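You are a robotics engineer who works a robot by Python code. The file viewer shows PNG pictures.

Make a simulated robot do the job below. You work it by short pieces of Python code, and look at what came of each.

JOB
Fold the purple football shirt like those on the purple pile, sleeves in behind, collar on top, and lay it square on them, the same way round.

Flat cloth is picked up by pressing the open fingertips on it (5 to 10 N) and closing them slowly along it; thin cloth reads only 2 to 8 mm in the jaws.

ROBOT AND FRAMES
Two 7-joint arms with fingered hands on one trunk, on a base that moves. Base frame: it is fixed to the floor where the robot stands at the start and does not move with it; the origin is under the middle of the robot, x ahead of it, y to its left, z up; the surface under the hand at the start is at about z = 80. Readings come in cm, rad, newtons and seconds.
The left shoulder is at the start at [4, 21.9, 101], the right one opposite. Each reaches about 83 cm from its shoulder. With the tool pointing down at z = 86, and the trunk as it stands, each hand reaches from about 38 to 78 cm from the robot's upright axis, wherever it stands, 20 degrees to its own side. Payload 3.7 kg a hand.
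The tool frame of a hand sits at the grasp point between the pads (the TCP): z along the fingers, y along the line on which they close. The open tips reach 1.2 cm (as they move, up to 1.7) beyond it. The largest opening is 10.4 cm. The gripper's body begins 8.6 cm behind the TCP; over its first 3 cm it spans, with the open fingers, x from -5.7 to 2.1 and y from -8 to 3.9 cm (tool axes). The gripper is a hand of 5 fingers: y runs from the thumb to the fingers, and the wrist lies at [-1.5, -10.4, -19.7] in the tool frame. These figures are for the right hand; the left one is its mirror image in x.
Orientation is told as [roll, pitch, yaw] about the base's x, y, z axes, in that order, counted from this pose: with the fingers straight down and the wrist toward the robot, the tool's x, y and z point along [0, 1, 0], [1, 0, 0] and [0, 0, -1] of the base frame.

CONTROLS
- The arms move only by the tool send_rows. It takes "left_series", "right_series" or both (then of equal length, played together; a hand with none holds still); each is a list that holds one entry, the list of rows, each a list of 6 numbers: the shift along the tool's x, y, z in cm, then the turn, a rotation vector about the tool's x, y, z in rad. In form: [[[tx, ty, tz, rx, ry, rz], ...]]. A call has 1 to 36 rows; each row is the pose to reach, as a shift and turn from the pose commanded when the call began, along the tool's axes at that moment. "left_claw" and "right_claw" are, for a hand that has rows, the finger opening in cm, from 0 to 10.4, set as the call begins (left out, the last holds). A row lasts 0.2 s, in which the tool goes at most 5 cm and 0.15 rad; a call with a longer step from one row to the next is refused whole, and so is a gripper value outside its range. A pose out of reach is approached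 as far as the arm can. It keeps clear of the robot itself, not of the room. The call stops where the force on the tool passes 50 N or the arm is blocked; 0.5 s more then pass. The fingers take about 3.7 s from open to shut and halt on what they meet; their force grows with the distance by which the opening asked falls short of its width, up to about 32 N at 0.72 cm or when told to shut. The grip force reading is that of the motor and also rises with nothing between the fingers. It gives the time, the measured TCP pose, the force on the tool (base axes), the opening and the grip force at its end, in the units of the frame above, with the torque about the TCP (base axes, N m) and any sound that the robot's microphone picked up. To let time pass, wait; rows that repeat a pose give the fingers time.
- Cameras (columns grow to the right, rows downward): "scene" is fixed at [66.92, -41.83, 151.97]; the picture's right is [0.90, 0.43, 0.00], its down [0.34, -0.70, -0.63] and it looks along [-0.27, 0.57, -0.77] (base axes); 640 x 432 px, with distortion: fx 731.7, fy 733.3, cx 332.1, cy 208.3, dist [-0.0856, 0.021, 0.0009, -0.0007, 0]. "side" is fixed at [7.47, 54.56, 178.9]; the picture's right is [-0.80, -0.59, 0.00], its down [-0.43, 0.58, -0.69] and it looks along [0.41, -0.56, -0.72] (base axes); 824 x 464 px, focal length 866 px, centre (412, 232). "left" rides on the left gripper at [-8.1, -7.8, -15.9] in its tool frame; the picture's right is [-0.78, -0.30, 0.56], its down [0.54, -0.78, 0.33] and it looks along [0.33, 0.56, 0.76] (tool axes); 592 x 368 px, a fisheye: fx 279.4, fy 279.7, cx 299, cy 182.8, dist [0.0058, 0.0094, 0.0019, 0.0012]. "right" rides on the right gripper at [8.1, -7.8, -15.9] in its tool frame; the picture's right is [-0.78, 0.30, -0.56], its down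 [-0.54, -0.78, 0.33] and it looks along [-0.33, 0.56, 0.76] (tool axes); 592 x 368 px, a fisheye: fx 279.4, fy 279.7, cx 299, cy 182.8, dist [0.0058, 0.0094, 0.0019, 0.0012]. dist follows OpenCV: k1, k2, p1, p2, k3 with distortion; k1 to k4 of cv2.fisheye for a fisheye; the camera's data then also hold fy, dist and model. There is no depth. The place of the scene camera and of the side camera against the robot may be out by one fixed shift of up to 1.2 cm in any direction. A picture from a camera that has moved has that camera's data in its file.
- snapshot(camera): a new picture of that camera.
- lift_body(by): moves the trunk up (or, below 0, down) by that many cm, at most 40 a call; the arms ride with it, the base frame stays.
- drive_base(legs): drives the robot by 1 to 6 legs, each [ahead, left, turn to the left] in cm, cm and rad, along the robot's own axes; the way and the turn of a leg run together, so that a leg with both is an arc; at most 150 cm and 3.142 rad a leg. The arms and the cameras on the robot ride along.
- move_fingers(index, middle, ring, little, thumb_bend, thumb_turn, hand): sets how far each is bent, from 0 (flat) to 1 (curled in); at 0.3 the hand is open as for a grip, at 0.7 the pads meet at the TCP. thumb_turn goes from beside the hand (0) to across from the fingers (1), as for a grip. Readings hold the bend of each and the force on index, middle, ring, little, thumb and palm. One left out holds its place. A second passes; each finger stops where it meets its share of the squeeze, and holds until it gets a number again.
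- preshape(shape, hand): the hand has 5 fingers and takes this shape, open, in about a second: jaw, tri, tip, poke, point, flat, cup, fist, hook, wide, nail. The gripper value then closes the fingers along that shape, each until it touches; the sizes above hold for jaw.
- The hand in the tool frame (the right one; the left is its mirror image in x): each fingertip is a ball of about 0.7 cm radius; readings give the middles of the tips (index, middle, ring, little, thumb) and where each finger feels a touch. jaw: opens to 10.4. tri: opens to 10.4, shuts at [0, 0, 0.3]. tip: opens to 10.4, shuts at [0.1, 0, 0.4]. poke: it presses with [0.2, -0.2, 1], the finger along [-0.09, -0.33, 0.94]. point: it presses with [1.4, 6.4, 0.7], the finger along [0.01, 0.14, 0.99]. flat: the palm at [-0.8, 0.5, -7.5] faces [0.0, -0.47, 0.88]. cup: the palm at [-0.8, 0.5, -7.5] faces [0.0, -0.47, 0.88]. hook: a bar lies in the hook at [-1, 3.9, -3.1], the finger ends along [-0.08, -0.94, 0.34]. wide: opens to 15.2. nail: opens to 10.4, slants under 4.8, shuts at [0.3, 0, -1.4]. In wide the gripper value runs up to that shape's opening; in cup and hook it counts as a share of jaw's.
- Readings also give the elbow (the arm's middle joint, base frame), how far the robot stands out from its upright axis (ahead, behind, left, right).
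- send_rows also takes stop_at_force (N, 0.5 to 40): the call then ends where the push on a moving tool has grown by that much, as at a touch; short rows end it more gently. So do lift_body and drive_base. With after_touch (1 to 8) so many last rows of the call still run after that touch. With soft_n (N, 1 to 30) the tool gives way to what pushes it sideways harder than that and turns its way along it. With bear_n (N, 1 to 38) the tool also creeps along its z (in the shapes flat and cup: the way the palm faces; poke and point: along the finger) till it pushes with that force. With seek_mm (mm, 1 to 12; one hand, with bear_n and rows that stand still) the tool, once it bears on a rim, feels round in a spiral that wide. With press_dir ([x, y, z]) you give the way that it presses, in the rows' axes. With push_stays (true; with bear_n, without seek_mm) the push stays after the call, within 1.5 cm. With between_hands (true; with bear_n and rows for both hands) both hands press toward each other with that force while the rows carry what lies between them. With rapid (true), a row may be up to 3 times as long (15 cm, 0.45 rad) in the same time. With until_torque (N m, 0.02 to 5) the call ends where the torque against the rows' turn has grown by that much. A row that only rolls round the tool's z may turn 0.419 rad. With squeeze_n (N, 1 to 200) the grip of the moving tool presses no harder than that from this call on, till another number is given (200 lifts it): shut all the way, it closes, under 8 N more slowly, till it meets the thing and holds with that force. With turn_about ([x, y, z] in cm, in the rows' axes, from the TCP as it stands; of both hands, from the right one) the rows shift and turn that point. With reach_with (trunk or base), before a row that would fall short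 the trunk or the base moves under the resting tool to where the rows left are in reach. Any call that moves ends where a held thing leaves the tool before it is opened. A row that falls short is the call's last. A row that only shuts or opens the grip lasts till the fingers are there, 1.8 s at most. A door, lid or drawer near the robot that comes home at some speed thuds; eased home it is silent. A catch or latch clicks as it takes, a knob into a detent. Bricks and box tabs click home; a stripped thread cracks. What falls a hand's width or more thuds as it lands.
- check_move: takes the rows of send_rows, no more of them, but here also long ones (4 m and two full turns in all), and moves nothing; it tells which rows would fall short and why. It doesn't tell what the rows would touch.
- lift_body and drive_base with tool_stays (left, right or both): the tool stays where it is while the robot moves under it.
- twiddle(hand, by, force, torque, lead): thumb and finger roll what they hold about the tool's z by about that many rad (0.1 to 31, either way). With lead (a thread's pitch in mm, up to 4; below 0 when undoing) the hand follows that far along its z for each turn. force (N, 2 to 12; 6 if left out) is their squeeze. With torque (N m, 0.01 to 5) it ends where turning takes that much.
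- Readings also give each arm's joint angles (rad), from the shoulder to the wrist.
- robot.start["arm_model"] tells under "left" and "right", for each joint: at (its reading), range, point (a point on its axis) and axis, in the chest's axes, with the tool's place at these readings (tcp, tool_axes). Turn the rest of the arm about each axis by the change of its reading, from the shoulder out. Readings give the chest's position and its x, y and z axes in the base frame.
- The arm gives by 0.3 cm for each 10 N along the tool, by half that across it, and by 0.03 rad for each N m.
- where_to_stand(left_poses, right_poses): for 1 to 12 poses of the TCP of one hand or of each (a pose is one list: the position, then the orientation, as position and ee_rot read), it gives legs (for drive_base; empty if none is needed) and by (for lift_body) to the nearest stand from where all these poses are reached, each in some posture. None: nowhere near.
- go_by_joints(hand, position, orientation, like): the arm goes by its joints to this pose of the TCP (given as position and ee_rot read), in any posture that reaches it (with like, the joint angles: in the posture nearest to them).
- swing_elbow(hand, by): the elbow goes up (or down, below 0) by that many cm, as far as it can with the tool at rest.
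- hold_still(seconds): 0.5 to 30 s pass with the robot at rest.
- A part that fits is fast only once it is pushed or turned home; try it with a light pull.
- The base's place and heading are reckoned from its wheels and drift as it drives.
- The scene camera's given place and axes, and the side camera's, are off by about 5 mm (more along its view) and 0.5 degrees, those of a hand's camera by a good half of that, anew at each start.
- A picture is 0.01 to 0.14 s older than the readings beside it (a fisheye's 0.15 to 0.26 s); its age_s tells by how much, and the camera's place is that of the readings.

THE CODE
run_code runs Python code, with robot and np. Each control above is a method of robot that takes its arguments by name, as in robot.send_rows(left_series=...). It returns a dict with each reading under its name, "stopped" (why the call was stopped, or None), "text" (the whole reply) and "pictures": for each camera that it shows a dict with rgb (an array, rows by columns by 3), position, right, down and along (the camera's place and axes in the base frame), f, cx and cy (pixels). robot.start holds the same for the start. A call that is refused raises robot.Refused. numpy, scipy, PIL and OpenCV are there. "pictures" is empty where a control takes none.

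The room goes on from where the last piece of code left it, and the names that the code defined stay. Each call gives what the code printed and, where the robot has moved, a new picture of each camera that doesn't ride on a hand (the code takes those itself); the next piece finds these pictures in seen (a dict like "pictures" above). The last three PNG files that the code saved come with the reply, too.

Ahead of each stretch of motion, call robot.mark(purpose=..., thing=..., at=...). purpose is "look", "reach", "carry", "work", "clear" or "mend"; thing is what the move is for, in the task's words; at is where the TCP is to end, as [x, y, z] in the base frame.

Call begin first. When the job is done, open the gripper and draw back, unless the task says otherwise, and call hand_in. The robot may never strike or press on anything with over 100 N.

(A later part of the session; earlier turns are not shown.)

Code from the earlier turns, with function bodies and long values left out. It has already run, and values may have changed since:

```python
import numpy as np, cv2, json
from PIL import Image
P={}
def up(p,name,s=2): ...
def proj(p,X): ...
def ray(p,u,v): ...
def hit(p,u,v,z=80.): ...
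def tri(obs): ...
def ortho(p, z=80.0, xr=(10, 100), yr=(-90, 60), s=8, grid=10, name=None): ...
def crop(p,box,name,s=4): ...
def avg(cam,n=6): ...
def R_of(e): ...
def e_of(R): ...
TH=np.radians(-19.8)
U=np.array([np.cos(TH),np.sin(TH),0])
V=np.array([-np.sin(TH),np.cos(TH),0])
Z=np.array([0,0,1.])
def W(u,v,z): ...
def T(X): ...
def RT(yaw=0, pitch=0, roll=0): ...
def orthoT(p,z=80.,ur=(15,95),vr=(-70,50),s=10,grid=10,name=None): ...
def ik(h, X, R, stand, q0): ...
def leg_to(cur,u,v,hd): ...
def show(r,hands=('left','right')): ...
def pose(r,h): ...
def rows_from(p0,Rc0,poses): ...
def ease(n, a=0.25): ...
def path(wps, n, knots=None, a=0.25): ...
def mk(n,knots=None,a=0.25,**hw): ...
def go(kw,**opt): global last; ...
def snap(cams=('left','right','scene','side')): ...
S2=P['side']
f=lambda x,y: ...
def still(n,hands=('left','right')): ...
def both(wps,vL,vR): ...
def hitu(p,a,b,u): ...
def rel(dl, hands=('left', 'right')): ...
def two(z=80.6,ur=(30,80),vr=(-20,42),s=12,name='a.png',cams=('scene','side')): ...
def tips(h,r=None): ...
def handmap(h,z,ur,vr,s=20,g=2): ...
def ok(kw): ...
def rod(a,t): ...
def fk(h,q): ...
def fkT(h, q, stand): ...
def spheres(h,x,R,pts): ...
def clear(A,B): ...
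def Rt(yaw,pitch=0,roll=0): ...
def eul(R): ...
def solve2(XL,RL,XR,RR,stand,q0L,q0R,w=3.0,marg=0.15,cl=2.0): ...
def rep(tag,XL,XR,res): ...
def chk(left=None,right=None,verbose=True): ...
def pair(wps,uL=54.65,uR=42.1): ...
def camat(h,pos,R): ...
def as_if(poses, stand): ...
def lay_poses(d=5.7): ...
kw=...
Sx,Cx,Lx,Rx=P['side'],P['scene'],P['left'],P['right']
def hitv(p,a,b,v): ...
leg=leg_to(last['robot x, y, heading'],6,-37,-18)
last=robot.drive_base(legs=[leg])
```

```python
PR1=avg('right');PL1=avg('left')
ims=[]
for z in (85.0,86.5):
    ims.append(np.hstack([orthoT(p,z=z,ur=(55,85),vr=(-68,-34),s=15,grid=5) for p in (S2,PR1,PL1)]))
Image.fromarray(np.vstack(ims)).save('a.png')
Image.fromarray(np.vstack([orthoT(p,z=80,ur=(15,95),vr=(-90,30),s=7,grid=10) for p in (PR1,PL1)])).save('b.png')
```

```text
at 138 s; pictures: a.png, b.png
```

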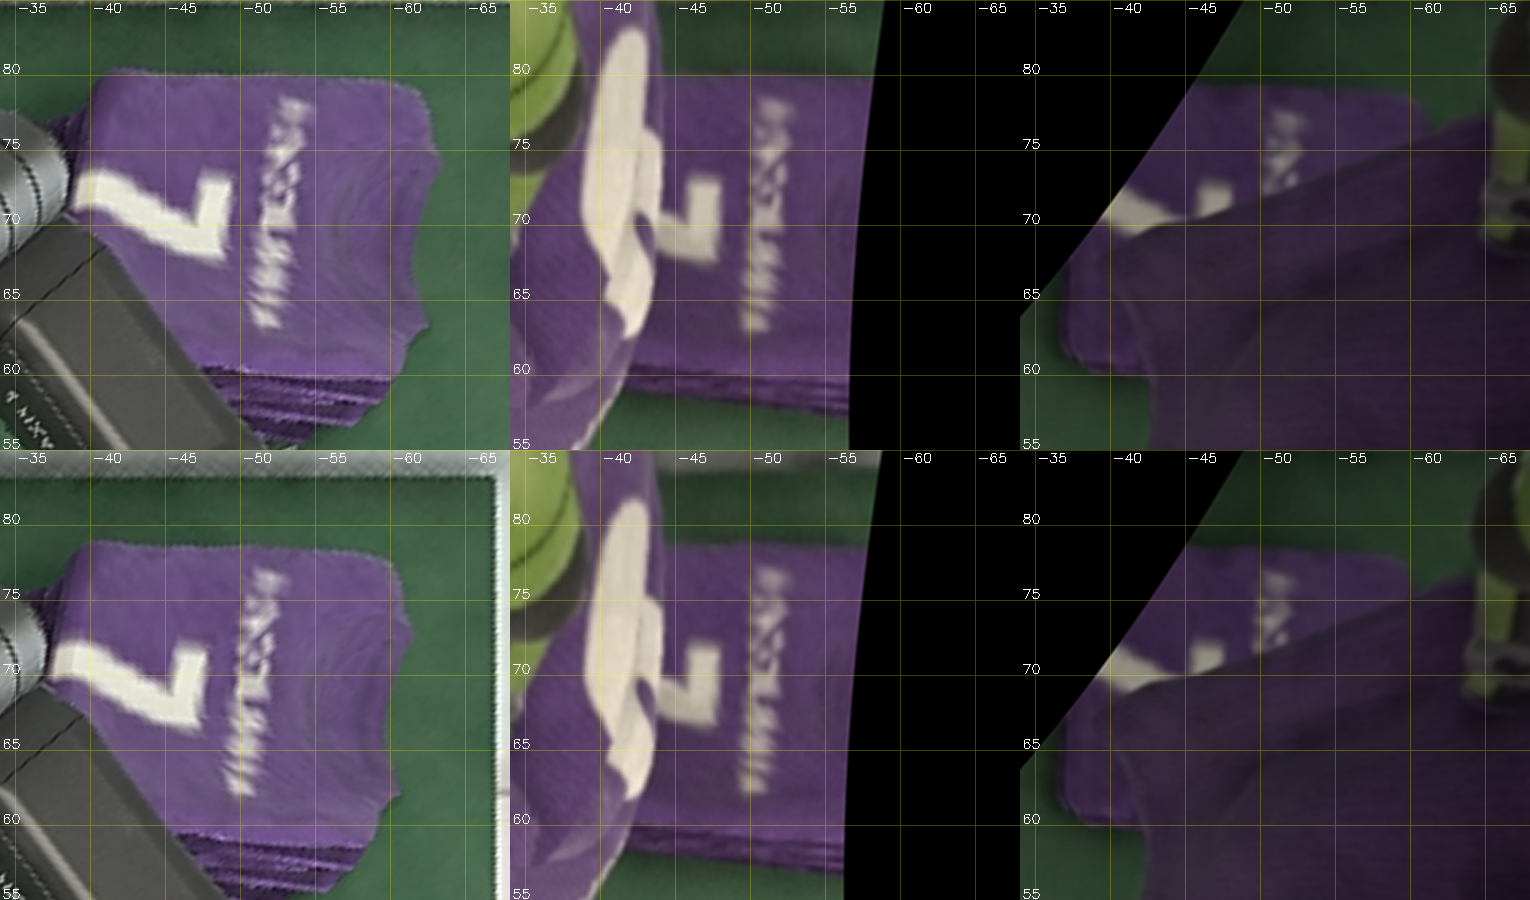

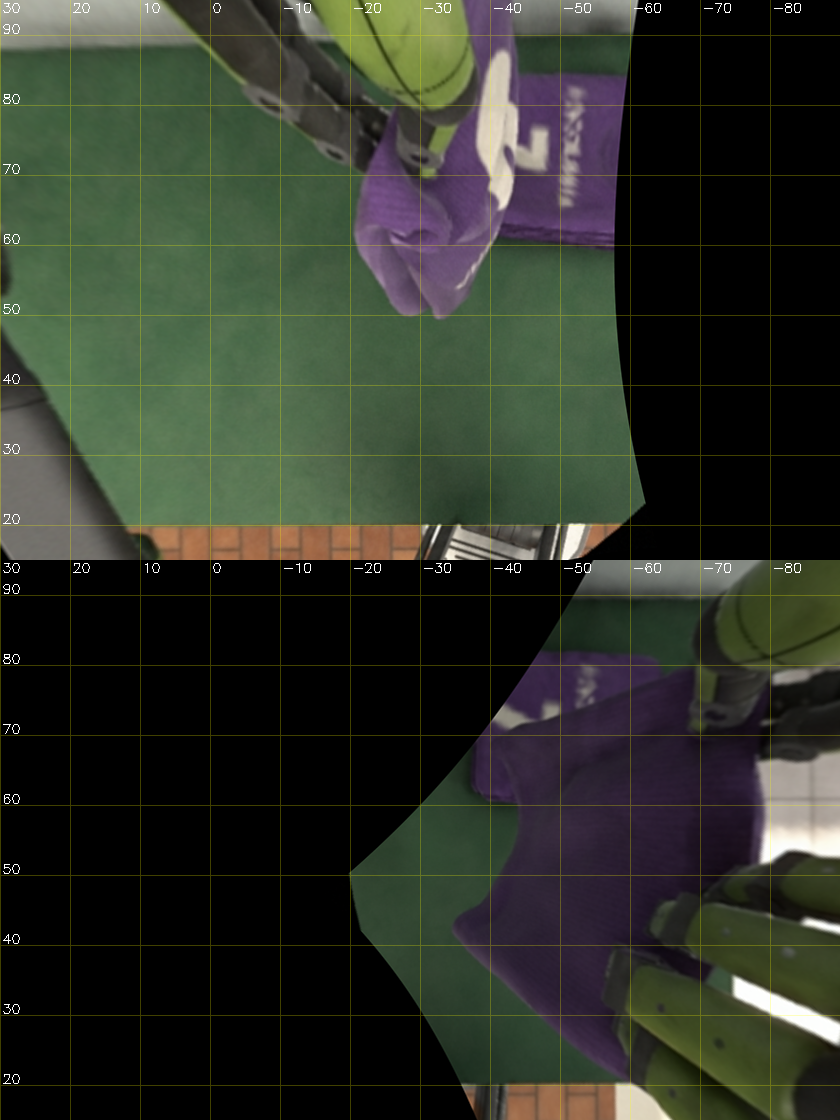

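```python
b=last['robot x, y, heading']; bt=T([b[0],b[1],0]); stand=(bt[0],bt[1],np.degrees(b[2]-TH),last['chest position'][2]); print(stand)
PC=np.array([69.3,-49.6]); pa=np.radians(4.0)
Aax=np.array([np.sin(pa),np.cos(pa)]); Bax=np.array([np.cos(pa),-np.sin(pa)])
def pl(a,b_,z): return np.r_[PC+a*Aax+b_*Bax,z]
qL=np.array(last['left_joint angles']);qR=np.array(last['right_joint angles'])
q=np.r_[qL,qR]
for a,z in [(-20,111),(-20,104.5),(-14,102.5),(-7,99),(0,94.5),(9,89.3)]:
    XL=pl(a,6.1,z);XR=pl(a,-6.1,z+0.4)
    res=solve2(XL,Rt(-100,-25),XR,Rt(88,8),stand,q[:7],q[7:],marg=0.12); q=res[0]; rep((a,z),XL,XR,res)
```

```text
(np.float64(5.998317203108742), np.float64(-36.9421330019111), np.float64(-18.301693376199744), 106.41)
(-20, 111) | L err 0.0 rpy [ 20. -43. -83.] | R err 0.0 rpy [-20.   8.  79.] | clr 2.0 qL [ 1.7 -0.1 -1.3  0.5  2.1 -0.5 -1. ] qR [ 2.   0.2 -1.4  0.5  2.  -1.6 -1.4]
(-20, 104.5) | L err 0.0 rpy [ 19. -41. -83.] | R err 0.0 rpy [-14.   8.  82.] | clr 2.0 qL [ 1.6 -0.1 -1.2  0.5  2.1 -0.5 -1.1] qR [ 1.9  0.2 -1.4  0.5  2.  -1.6 -1.5]
(-14, 102.5) | L err 0.0 rpy [ 15. -33. -88.] | R err 0.0 rpy [-10.   8.  83.] | clr 2.0 qL [ 1.6  0.  -1.2  0.5  2.2 -0.8 -1.2] qR [ 1.8  0.1 -1.4  0.5  2.  -1.6 -1.4]
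(-7, 99) | L err 0.0 rpy [ 11. -29. -91.] | R err 0.0 rpy [-6.  8. 85.] | clr 2.5 qL [ 1.6  0.2 -1.2  0.5  2.2 -1.  -1.3] qR [ 1.8 -0.  -1.5  0.5  2.  -1.6 -1.3]
(0, 94.5) | L err 0.0 rpy [  8. -26. -93.] | R err 0.0 rpy [-5.  7. 86.] | clr 3.1 qL [ 1.5  0.3 -1.2  0.5  2.2 -1.2 -1.4] qR [ 1.7 -0.1 -1.5  0.5  2.  -1.5 -1.2]
(9, 89.3) | L err 0.0 rpy [  7. -24. -95.] | R err 0.0 rpy [-7.  6. 84.] | clr 3.4 qL [ 1.4  0.4 -1.2  0.5  2.3 -1.3 -1.5] qR [ 1.6 -0.3 -1.5  0.5  2.  -1.3 -1.2]
at 138 s; pictures: none, as the robot has not moved
```

```python
def pp(wps,d=6.15,db=0.0):
    L=[];R=[]
    for a,z,el,er in wps:
        L.append((W(*pl(a,db+d,z)),RT(el[2],el[1],el[0]))); R.append((W(*pl(a,db-d,z+0.4)),RT(er[2],er[1],er[0])))
    return dict(left=L,right=R)
plan=[(-20,110.5,(22,-43,-84),(-21,8,80)),(-20,104.5,(21,-41,-84),(-17,8,82)),(-14,102.5,(17,-34,-88),(-13,8,83)),(-7,99,(14,-30,-91),(-10,8,85)),(0,94.5,(11,-27,-93),(-9,7,86)),(9,89.3,(9,-24,-95),(-11,5,84))]
d=pp(plan); print(chk(d['left'],d['right']))
d=pp([plan[0]])
midL=(W(69.5,-55,114.8),RT(-95,-28,11)); midR=(W(57.4,-52.8,115.2),RT(76,3,-10))
kw=mk(20,knots=[0,0.48,1],a=0.35,left=[midL]+d['left'],right=[midR]+d['right'])
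if ok(kw): go(kw)
snap()
up(P['right'],'b.png');up(P['left'],'c.png');crop(P['side'],(480,0,824,260),'a.png',4)
```

```text
every row is in reach
True
left max step 2.18 0.062
right max step 2.29 0.03
t 143.1 stopped None
left uvz [ 74.13 -70.2  110.53] rpy [ 22.5 -43.  -84.5] F [-2.93  0.75 -1.2 ] w 0.0 g 32.0 ff [0.0, 0.0, 0.0, 0.1, 0.0, 0.0] q [ 1.69 -0.04 -1.26  0.48  2.09 -0.49 -1.  ]
right uvz [ 61.77 -69.31 110.92] rpy [-20.8   8.   79.8] F [ 1.66 -0.47 -1.1 ] w 0.21 g 32.1 ff [0.0, 0.1, 0.0, 0.0, 0.1, 0.1] q [ 1.95  0.25 -1.36  0.54  1.95 -1.61 -1.42]
base [  6.   -36.95] -18.3 chest z 106.25
at 144 s; pictures: scene, side, b.png, c.png, a.png
```

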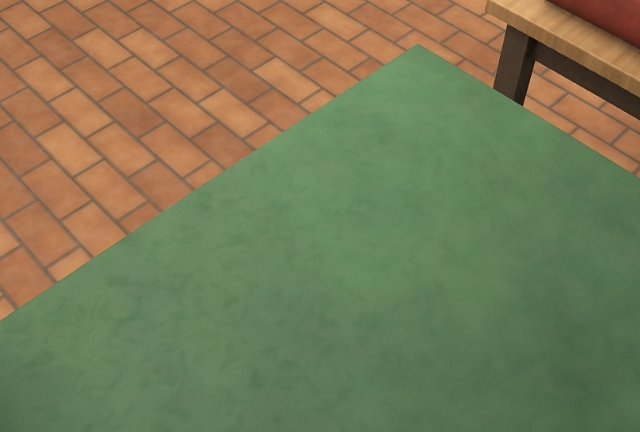

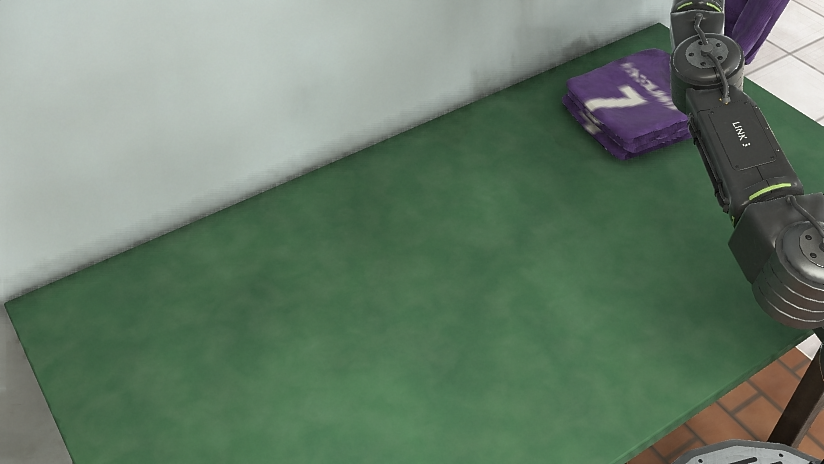

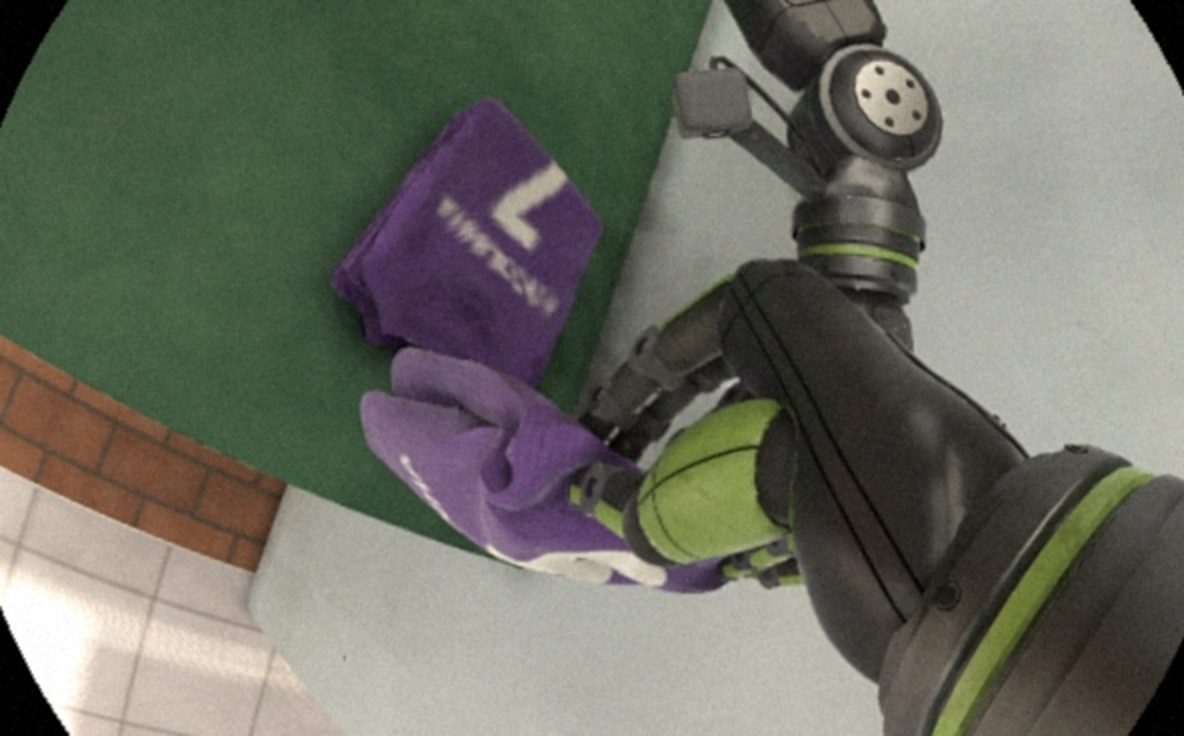

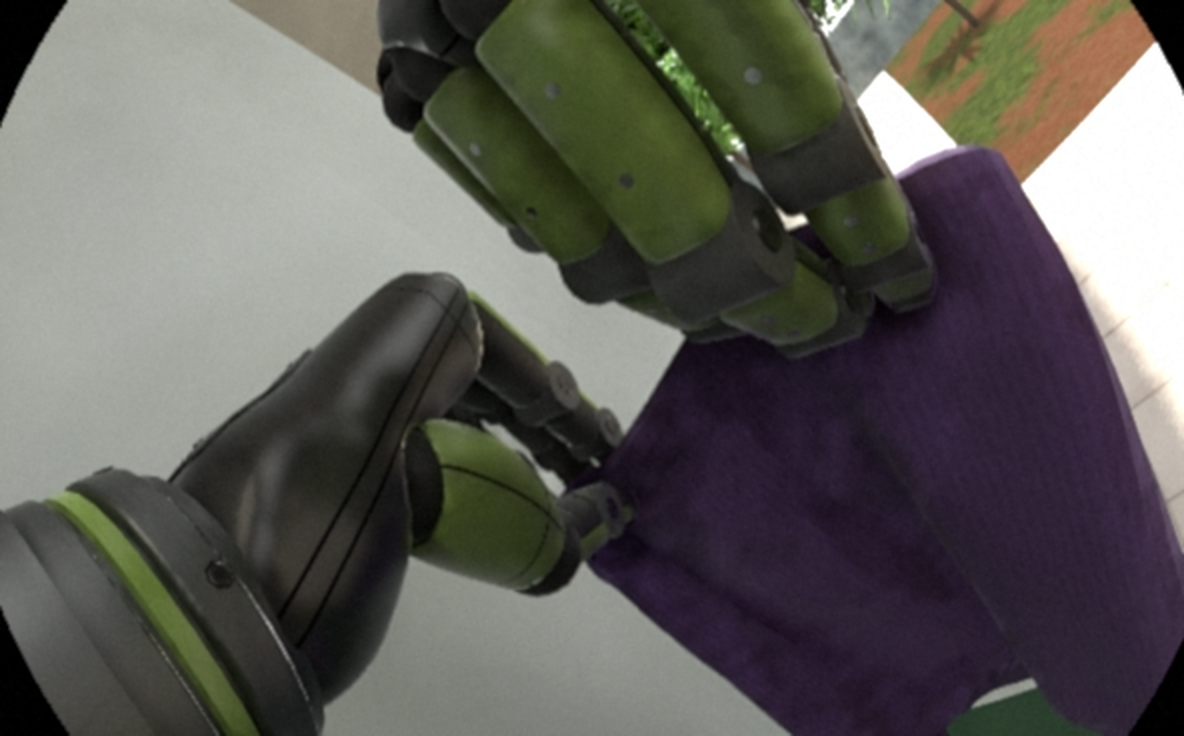

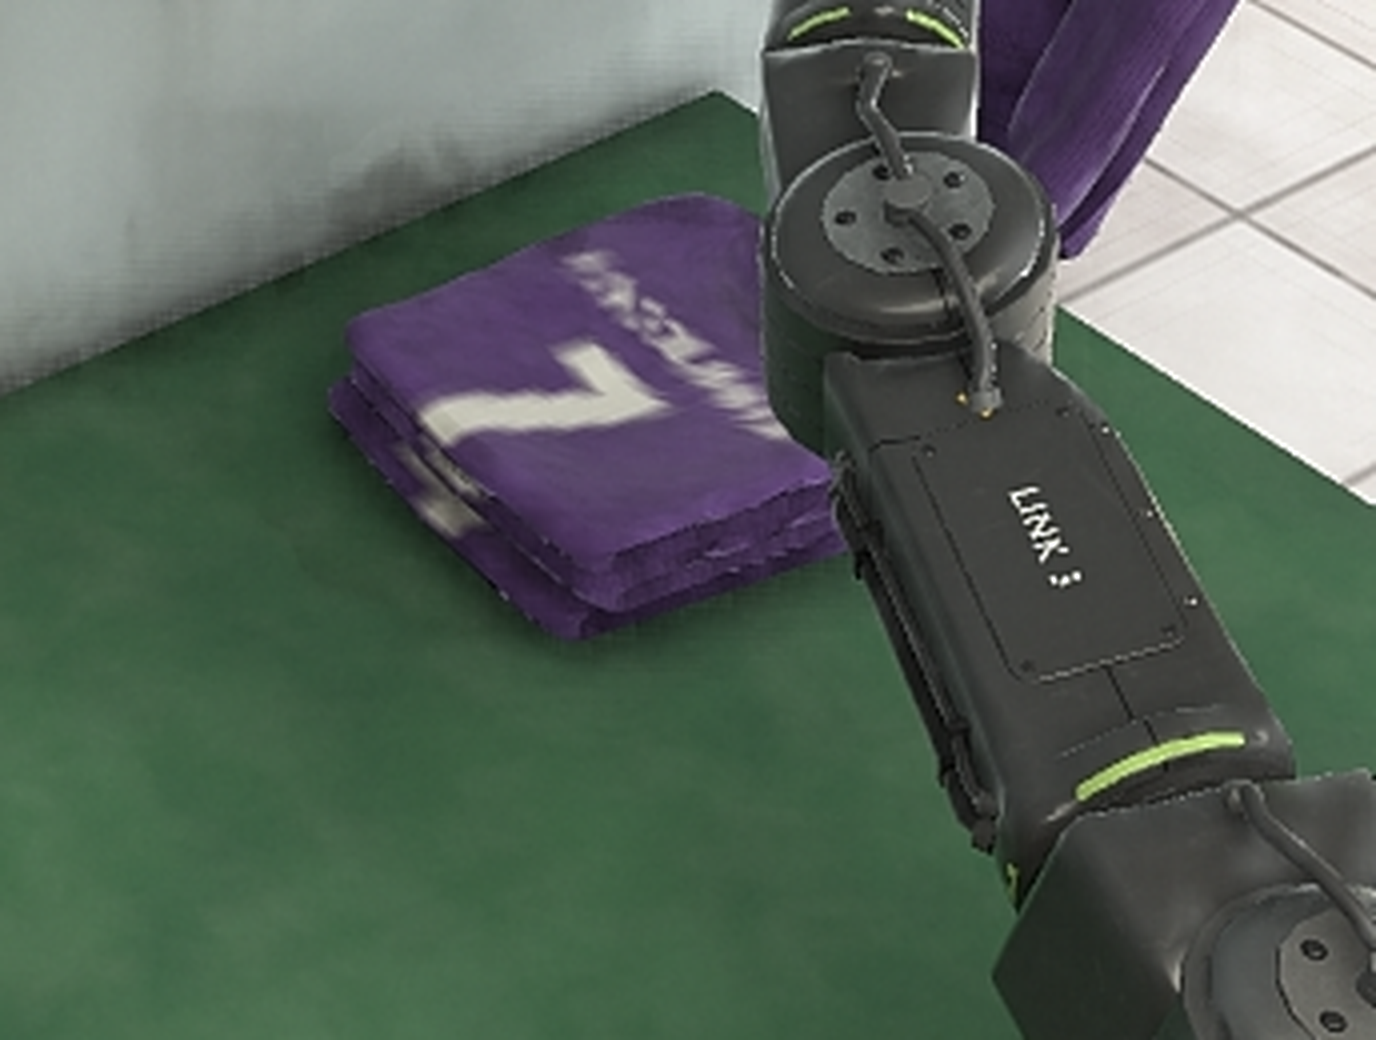

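```python
snap()
Sx,Lx,Rx=P['side'],P['left'],P['right']
def ab(t): return np.array([(t[:2]-PC)@Aax,(t[:2]-PC)@Bax,t[2]])
X,r=tri([(Sx,747.5,64.5),(Rx,184,197)]); print('near shoulder',ab(T(X)),r)
for z in (90,92,94): print(z,'hem near',ab(T(hit(Rx,201,176,z))),'left-cam hem notch',ab(T(hit(Lx,515,340,z))),ab(T(hit(Lx,475,362,z))))
def orthoP(p,z,name=None,s=20,ar=(-24,20),br=(-16,16)):
    bs=np.arange(br[1],br[0],-1/s); as_=np.arange(ar[1],ar[0],-1/s)
    Bg,Ag=np.meshgrid(bs,as_,indexing='ij'); uv=PC+Ag[...,None]*Aax+Bg[...,None]*Bax
    X=uv[...,:1]*U+uv[...,1:]*V+z*Z; m=proj(p,X).astype(np.float32)
    im=np.ascontiguousarray(cv2.remap(p['rgb'],m[...,0],m[...,1],cv2.INTER_CUBIC)); ov=im.copy()
    for x in range(-30,31,5):
        r=int((br[1]-x)*s); c=int((ar[1]-x)*s)
        cv2.line(ov,(0,r),(im.shape[1],r),(255,255,0),1); cv2.line(ov,(c,0),(c,im.shape[0]),(255,255,0),1)
        for q_ in (im,ov): cv2.putText(q_,str(x),(2,r-2),0,0.45,(255,255,255),1); cv2.putText(q_,str(x),(c+2,12),0,0.45,(255,255,255),1)
    im=cv2.addWeighted(im,0.75,ov,0.25,0)
    if name: Image.fromarray(im).save(name)
    return im
PR2=Rx
Image.fromarray(np.hstack([orthoP(Rx,86.2,s=18),orthoP(S2,86.2,s=18)])).save('a.png')
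crop(Rx,(160,150,420,310),'b.png',5)
```

```text
near shoulder [-17.75  -5.74  89.08] [np.float64(0.27681405359009986), np.float64(0.2768140535900932)]
90 hem near [-14.13  -5.1   90.  ] left-cam hem notch [-20.24   1.67  90.  ] [-18.93   5.82  90.  ]
92 hem near [-14.76  -5.97  92.  ] left-cam hem notch [-19.29   0.74  92.  ] [-18.09   4.54  92.  ]
94 hem near [-15.4   -6.84  94.  ] left-cam hem notch [-18.34  -0.19  94.  ] [-17.25   3.26  94.  ]
at 144 s; pictures: a.png, b.png
```

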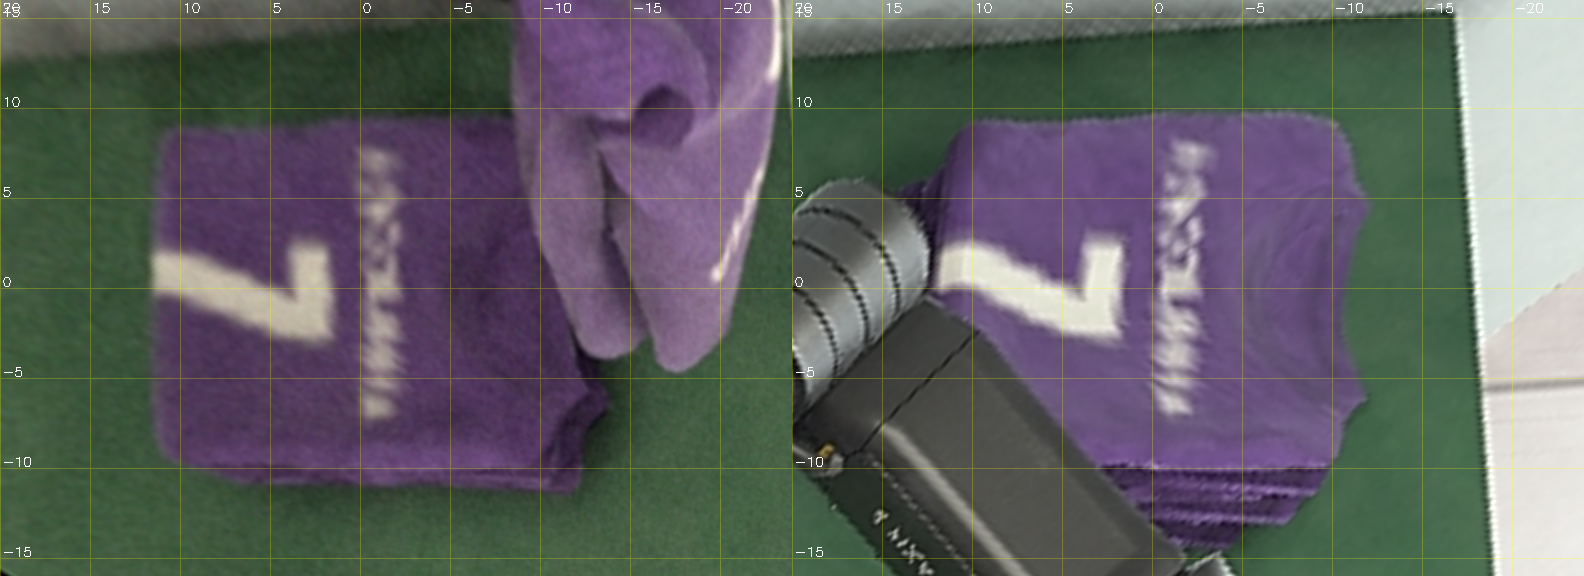

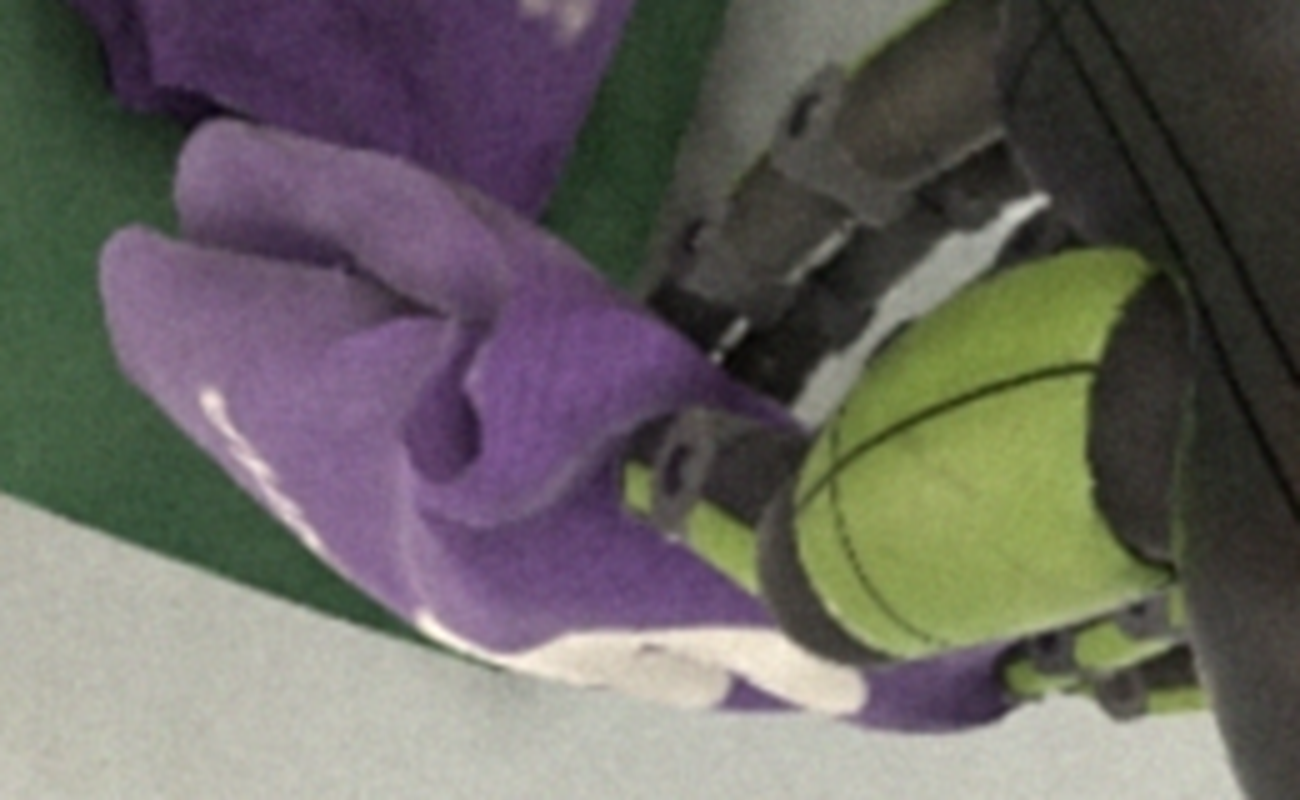

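```python
plan=[(-19.8,104.6,(21,-41,-85),(-16,8,83)),(-14.5,102.2,(17,-34,-89),(-11,8,85)),(-6.5,98.6,(13,-30,-92),(-8,8,87))]
d=pp(plan,d=6.0,db=-0.25)
kw=mk(16,knots=[0,0.3,0.58,1],a=0.2,**d)
if ok(kw): go(kw)
snap()
up(P['right'],'b.png');up(P['left'],'c.png');crop(P['side'],(530,0,824,200),'a.png',5)
```

```text
left max step 1.83 0.056
right max step 1.85 0.027
t 148.7 stopped None
left uvz [ 74.4  -56.27  98.58] rpy [ 12.6 -30.  -91.6] F [-0.92  0.2  -1.4 ] w 0.0 g 31.8 ff [0.0, 0.0, 0.1, 0.0, 0.0, 0.1] q [ 1.53  0.28 -1.22  0.67  2.17 -0.91 -1.19]
right uvz [ 62.63 -55.52  99.01] rpy [-8.3  8.1 86.9] F [ 0.43 -0.59 -0.3 ] w 0.21 g 32.0 ff [0.0, 0.0, 0.1, 0.1, 0.0, 0.0] q [ 1.76  0.04 -1.39  0.6   1.96 -1.54 -1.26]
base [  6.   -36.95] -18.3 chest z 106.42
at 150 s; pictures: scene, side, b.png, c.png, a.png
```

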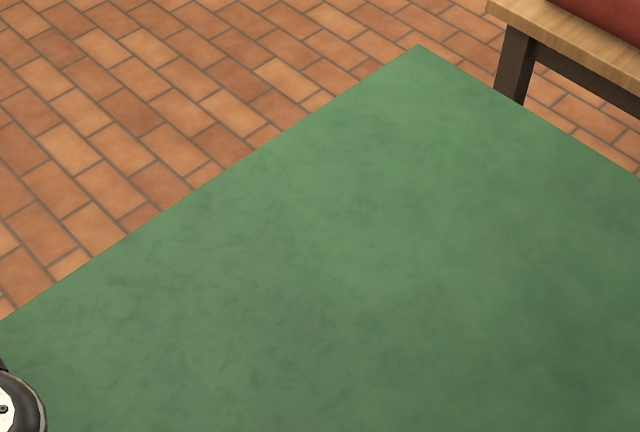

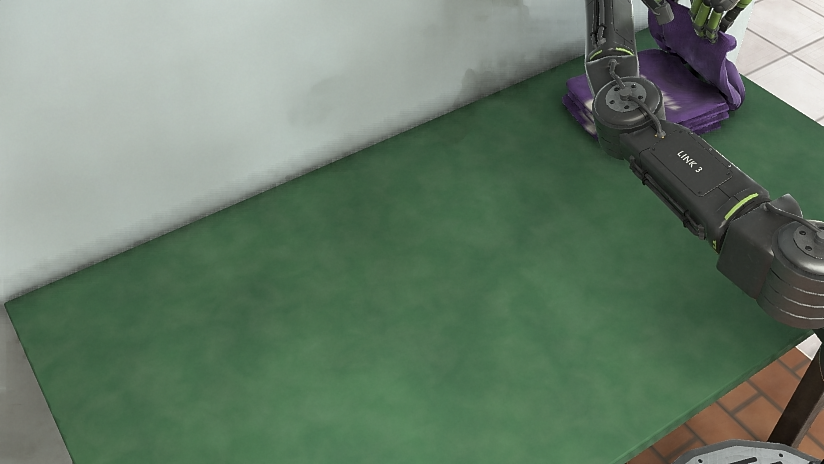

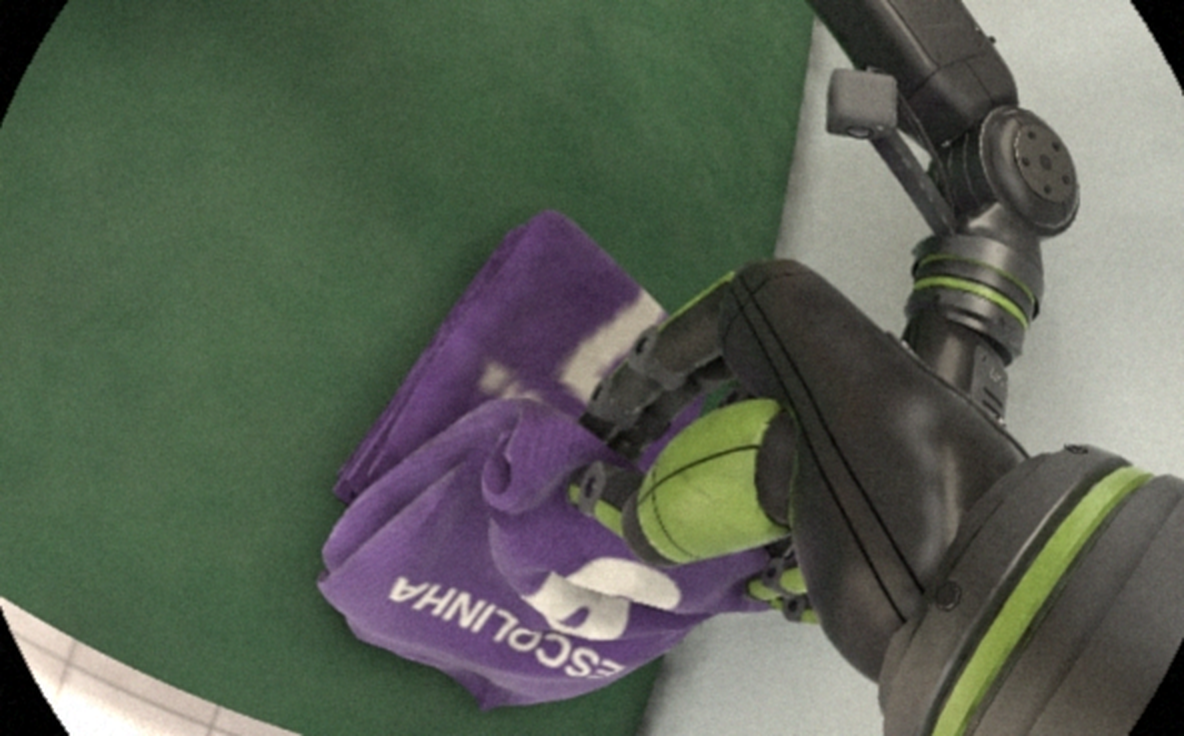

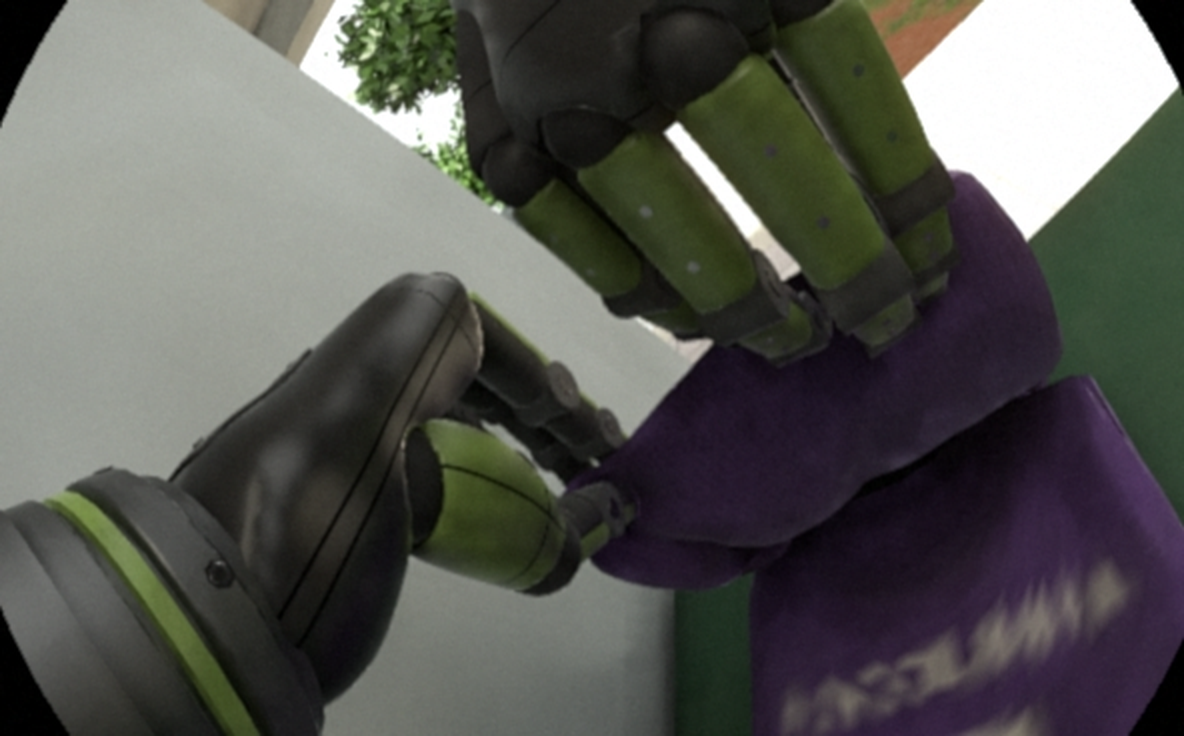

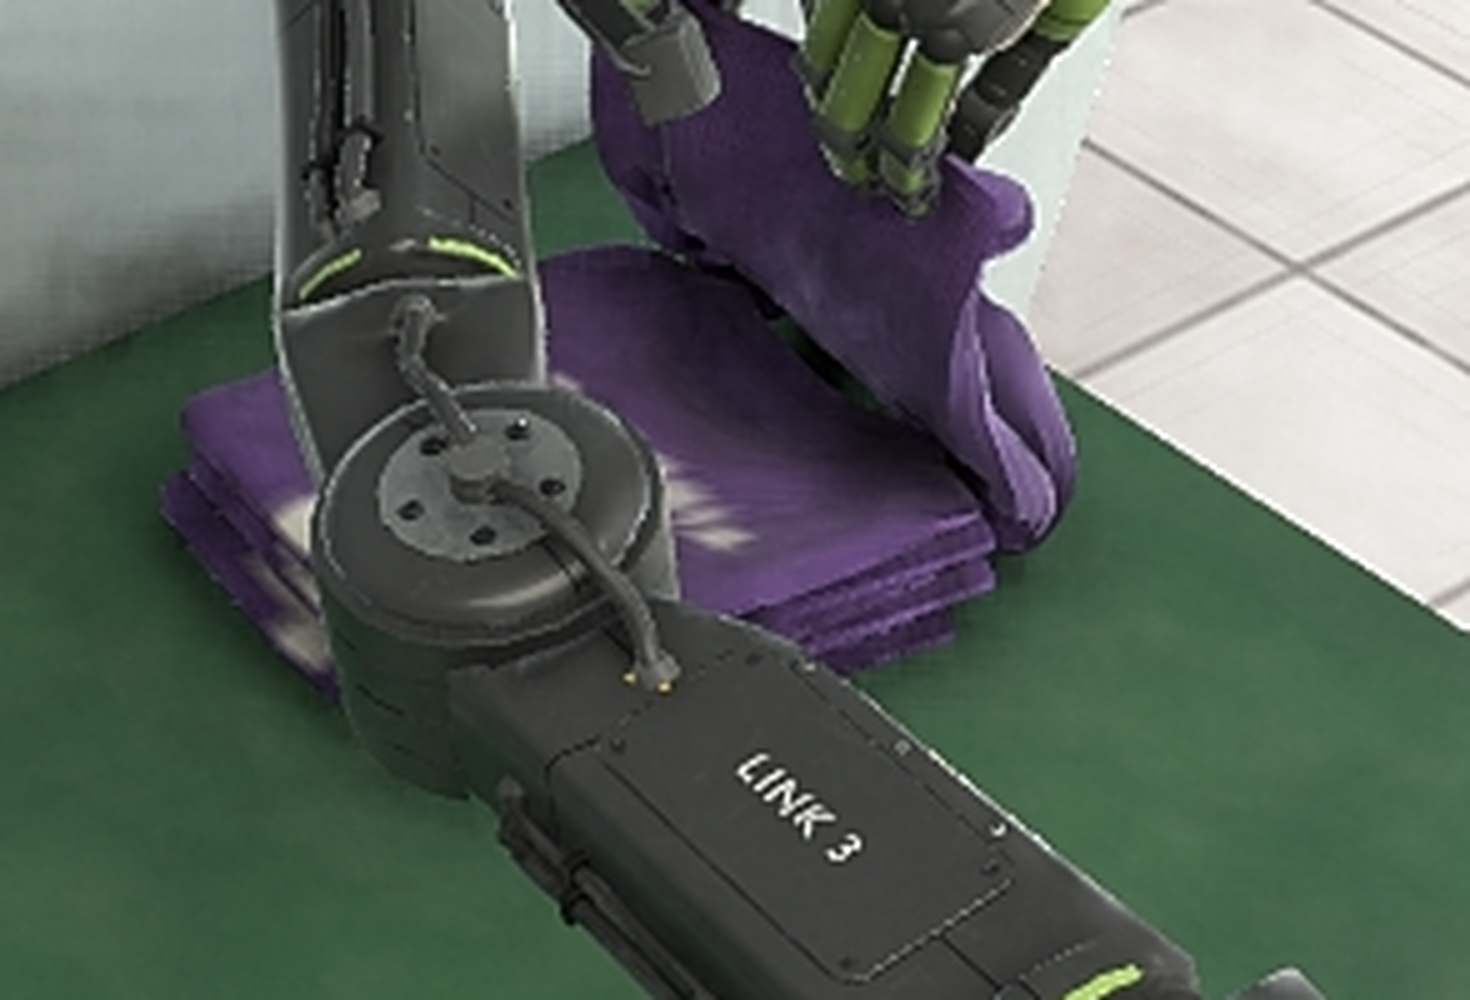

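```python
plan=[(-0.3,96.6,(10,-28,-94),(-6,8,88)),(5,93.2,(8,-26,-96),(-7,7,87)),(7.8,91.0,(8,-25,-96),(-8,6,86))]
d=pp(plan,d=6.0,db=-0.25)
kw=mk(14,a=0.25,**d)
if ok(kw): go(kw)
snap()
up(P['right'],'b.png');up(P['left'],'c.png');crop(P['side'],(530,0,824,200),'a.png',5)
```

```text
left max step 1.48 0.019
right max step 1.48 0.011
t 153.3 stopped None
left uvz [ 75.64 -42.24  91.08] rpy [  7.9 -24.8 -96. ] F [-1.05  0.26 -0.7 ] w 0.0 g 31.8 ff [0.1, 0.0, 0.1, 0.0, 0.0, 0.0] q [ 1.45  0.43 -1.2   0.52  2.27 -1.26 -1.47]
right uvz [ 63.49 -41.3   91.44] rpy [-8.   6.2 86.4] F [ 0.58 -0.43  0.  ] w 0.21 g 32.1 ff [0.0, 0.1, 0.0, 0.1, 0.0, 0.1] q [ 1.63 -0.21 -1.38  0.56  1.86 -1.34 -1.12]
base [  6.   -36.95] -18.3 chest z 106.41
at 156 s; pictures: scene, side, b.png, c.png, a.png
```

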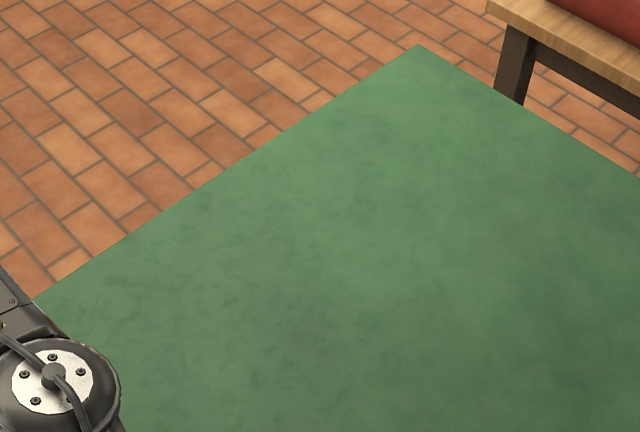

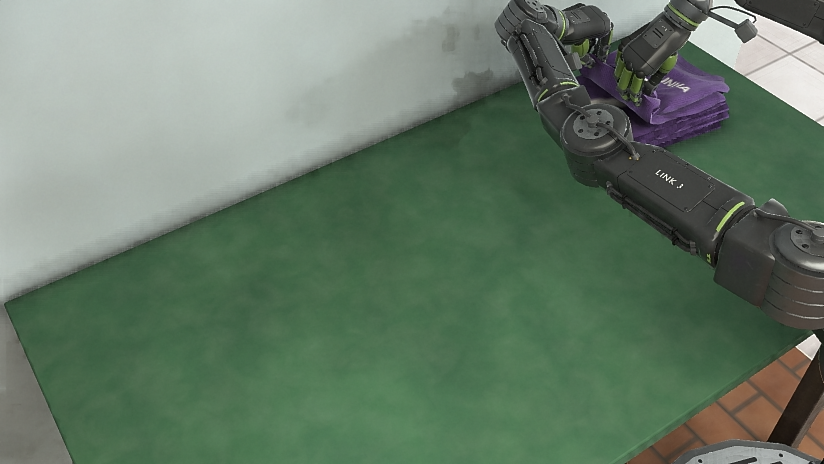

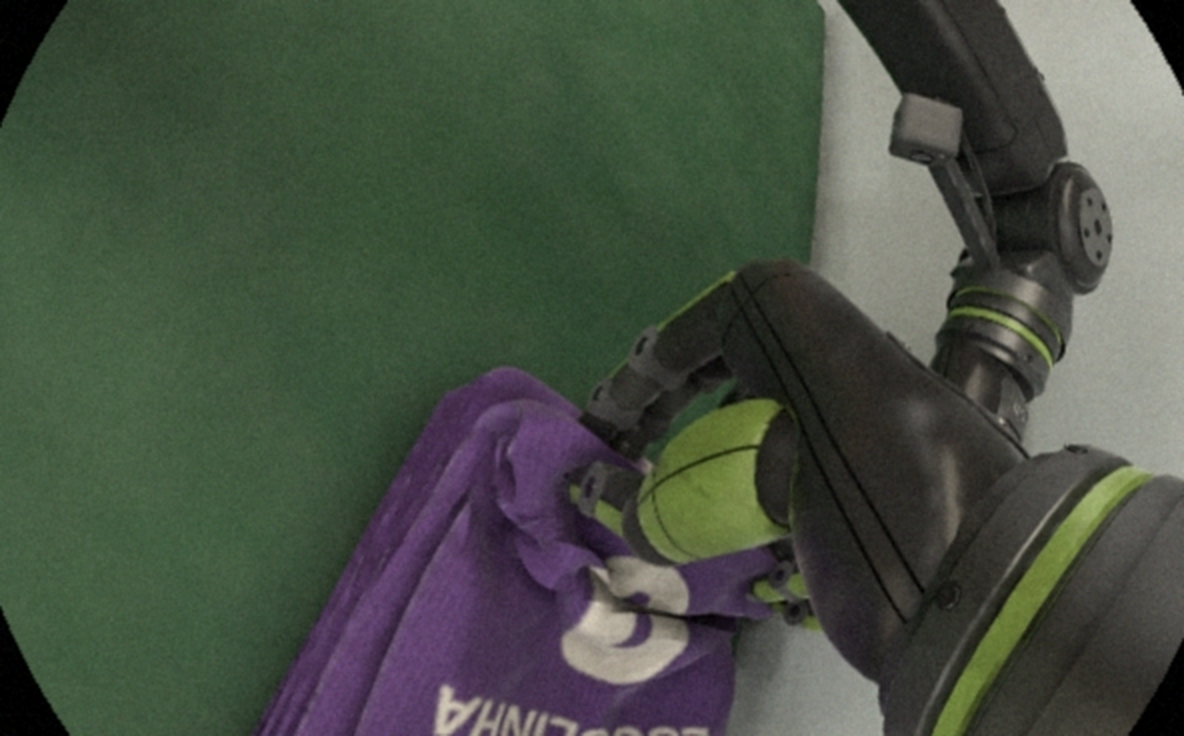

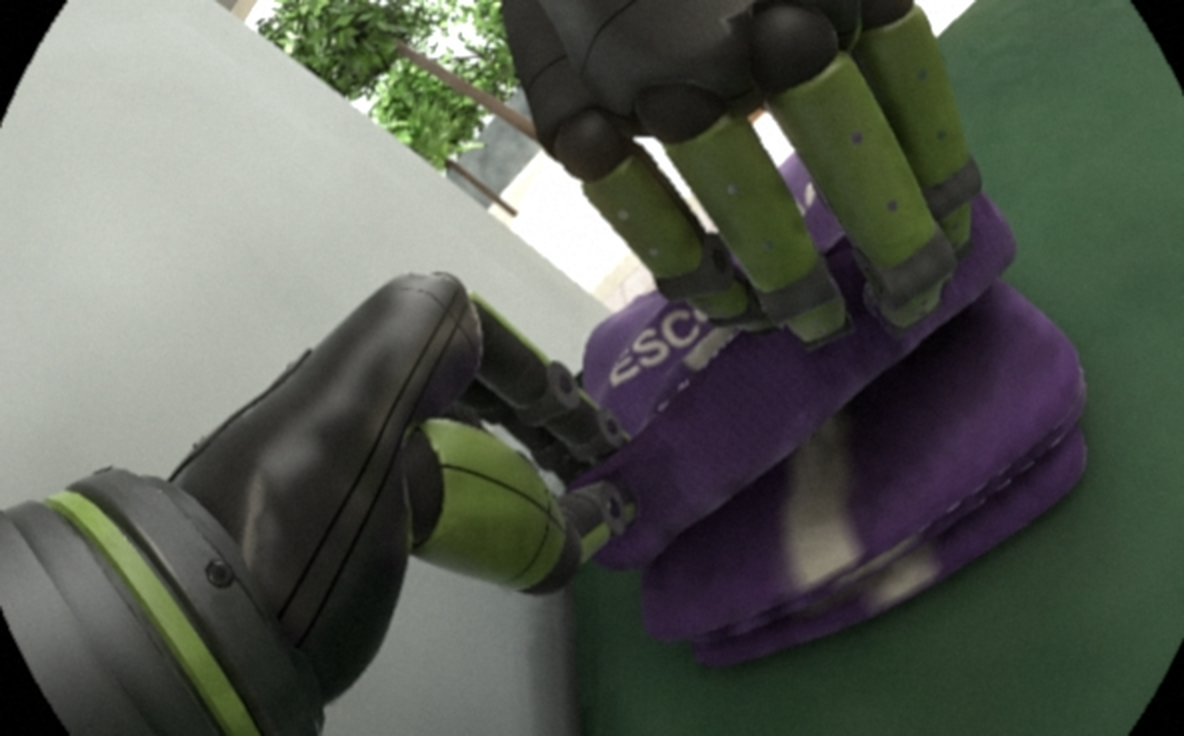

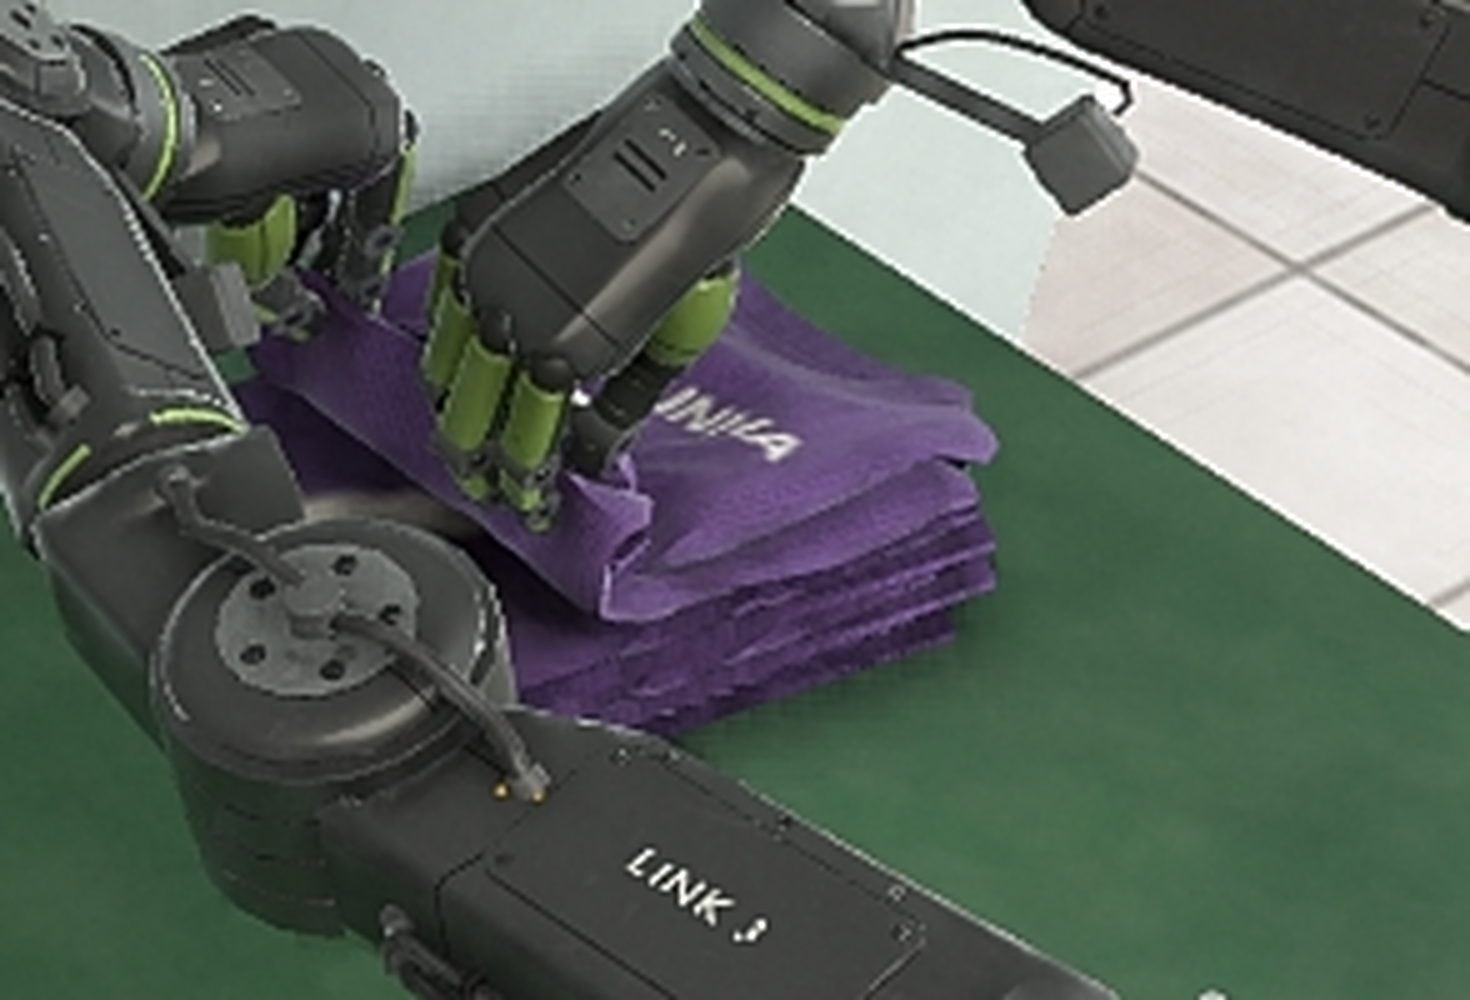

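```python
snap()
Sx,Lx,Rx=P['side'],P['left'],P['right']
crop(Rx,(190,250,400,368),'b.png',7); crop(Lx,(280,130,400,230),'c.png',10)
Image.fromarray(np.vstack([np.hstack([orthoP(Rx,88.6,s=18),orthoP(Sx,88.6,s=18)]),np.hstack([orthoP(Lx,88.6,s=18),orthoP(Rx,86.2,s=18)])])).save('a.png')
```

```text
at 160 s; pictures: b.png, c.png, a.png
```

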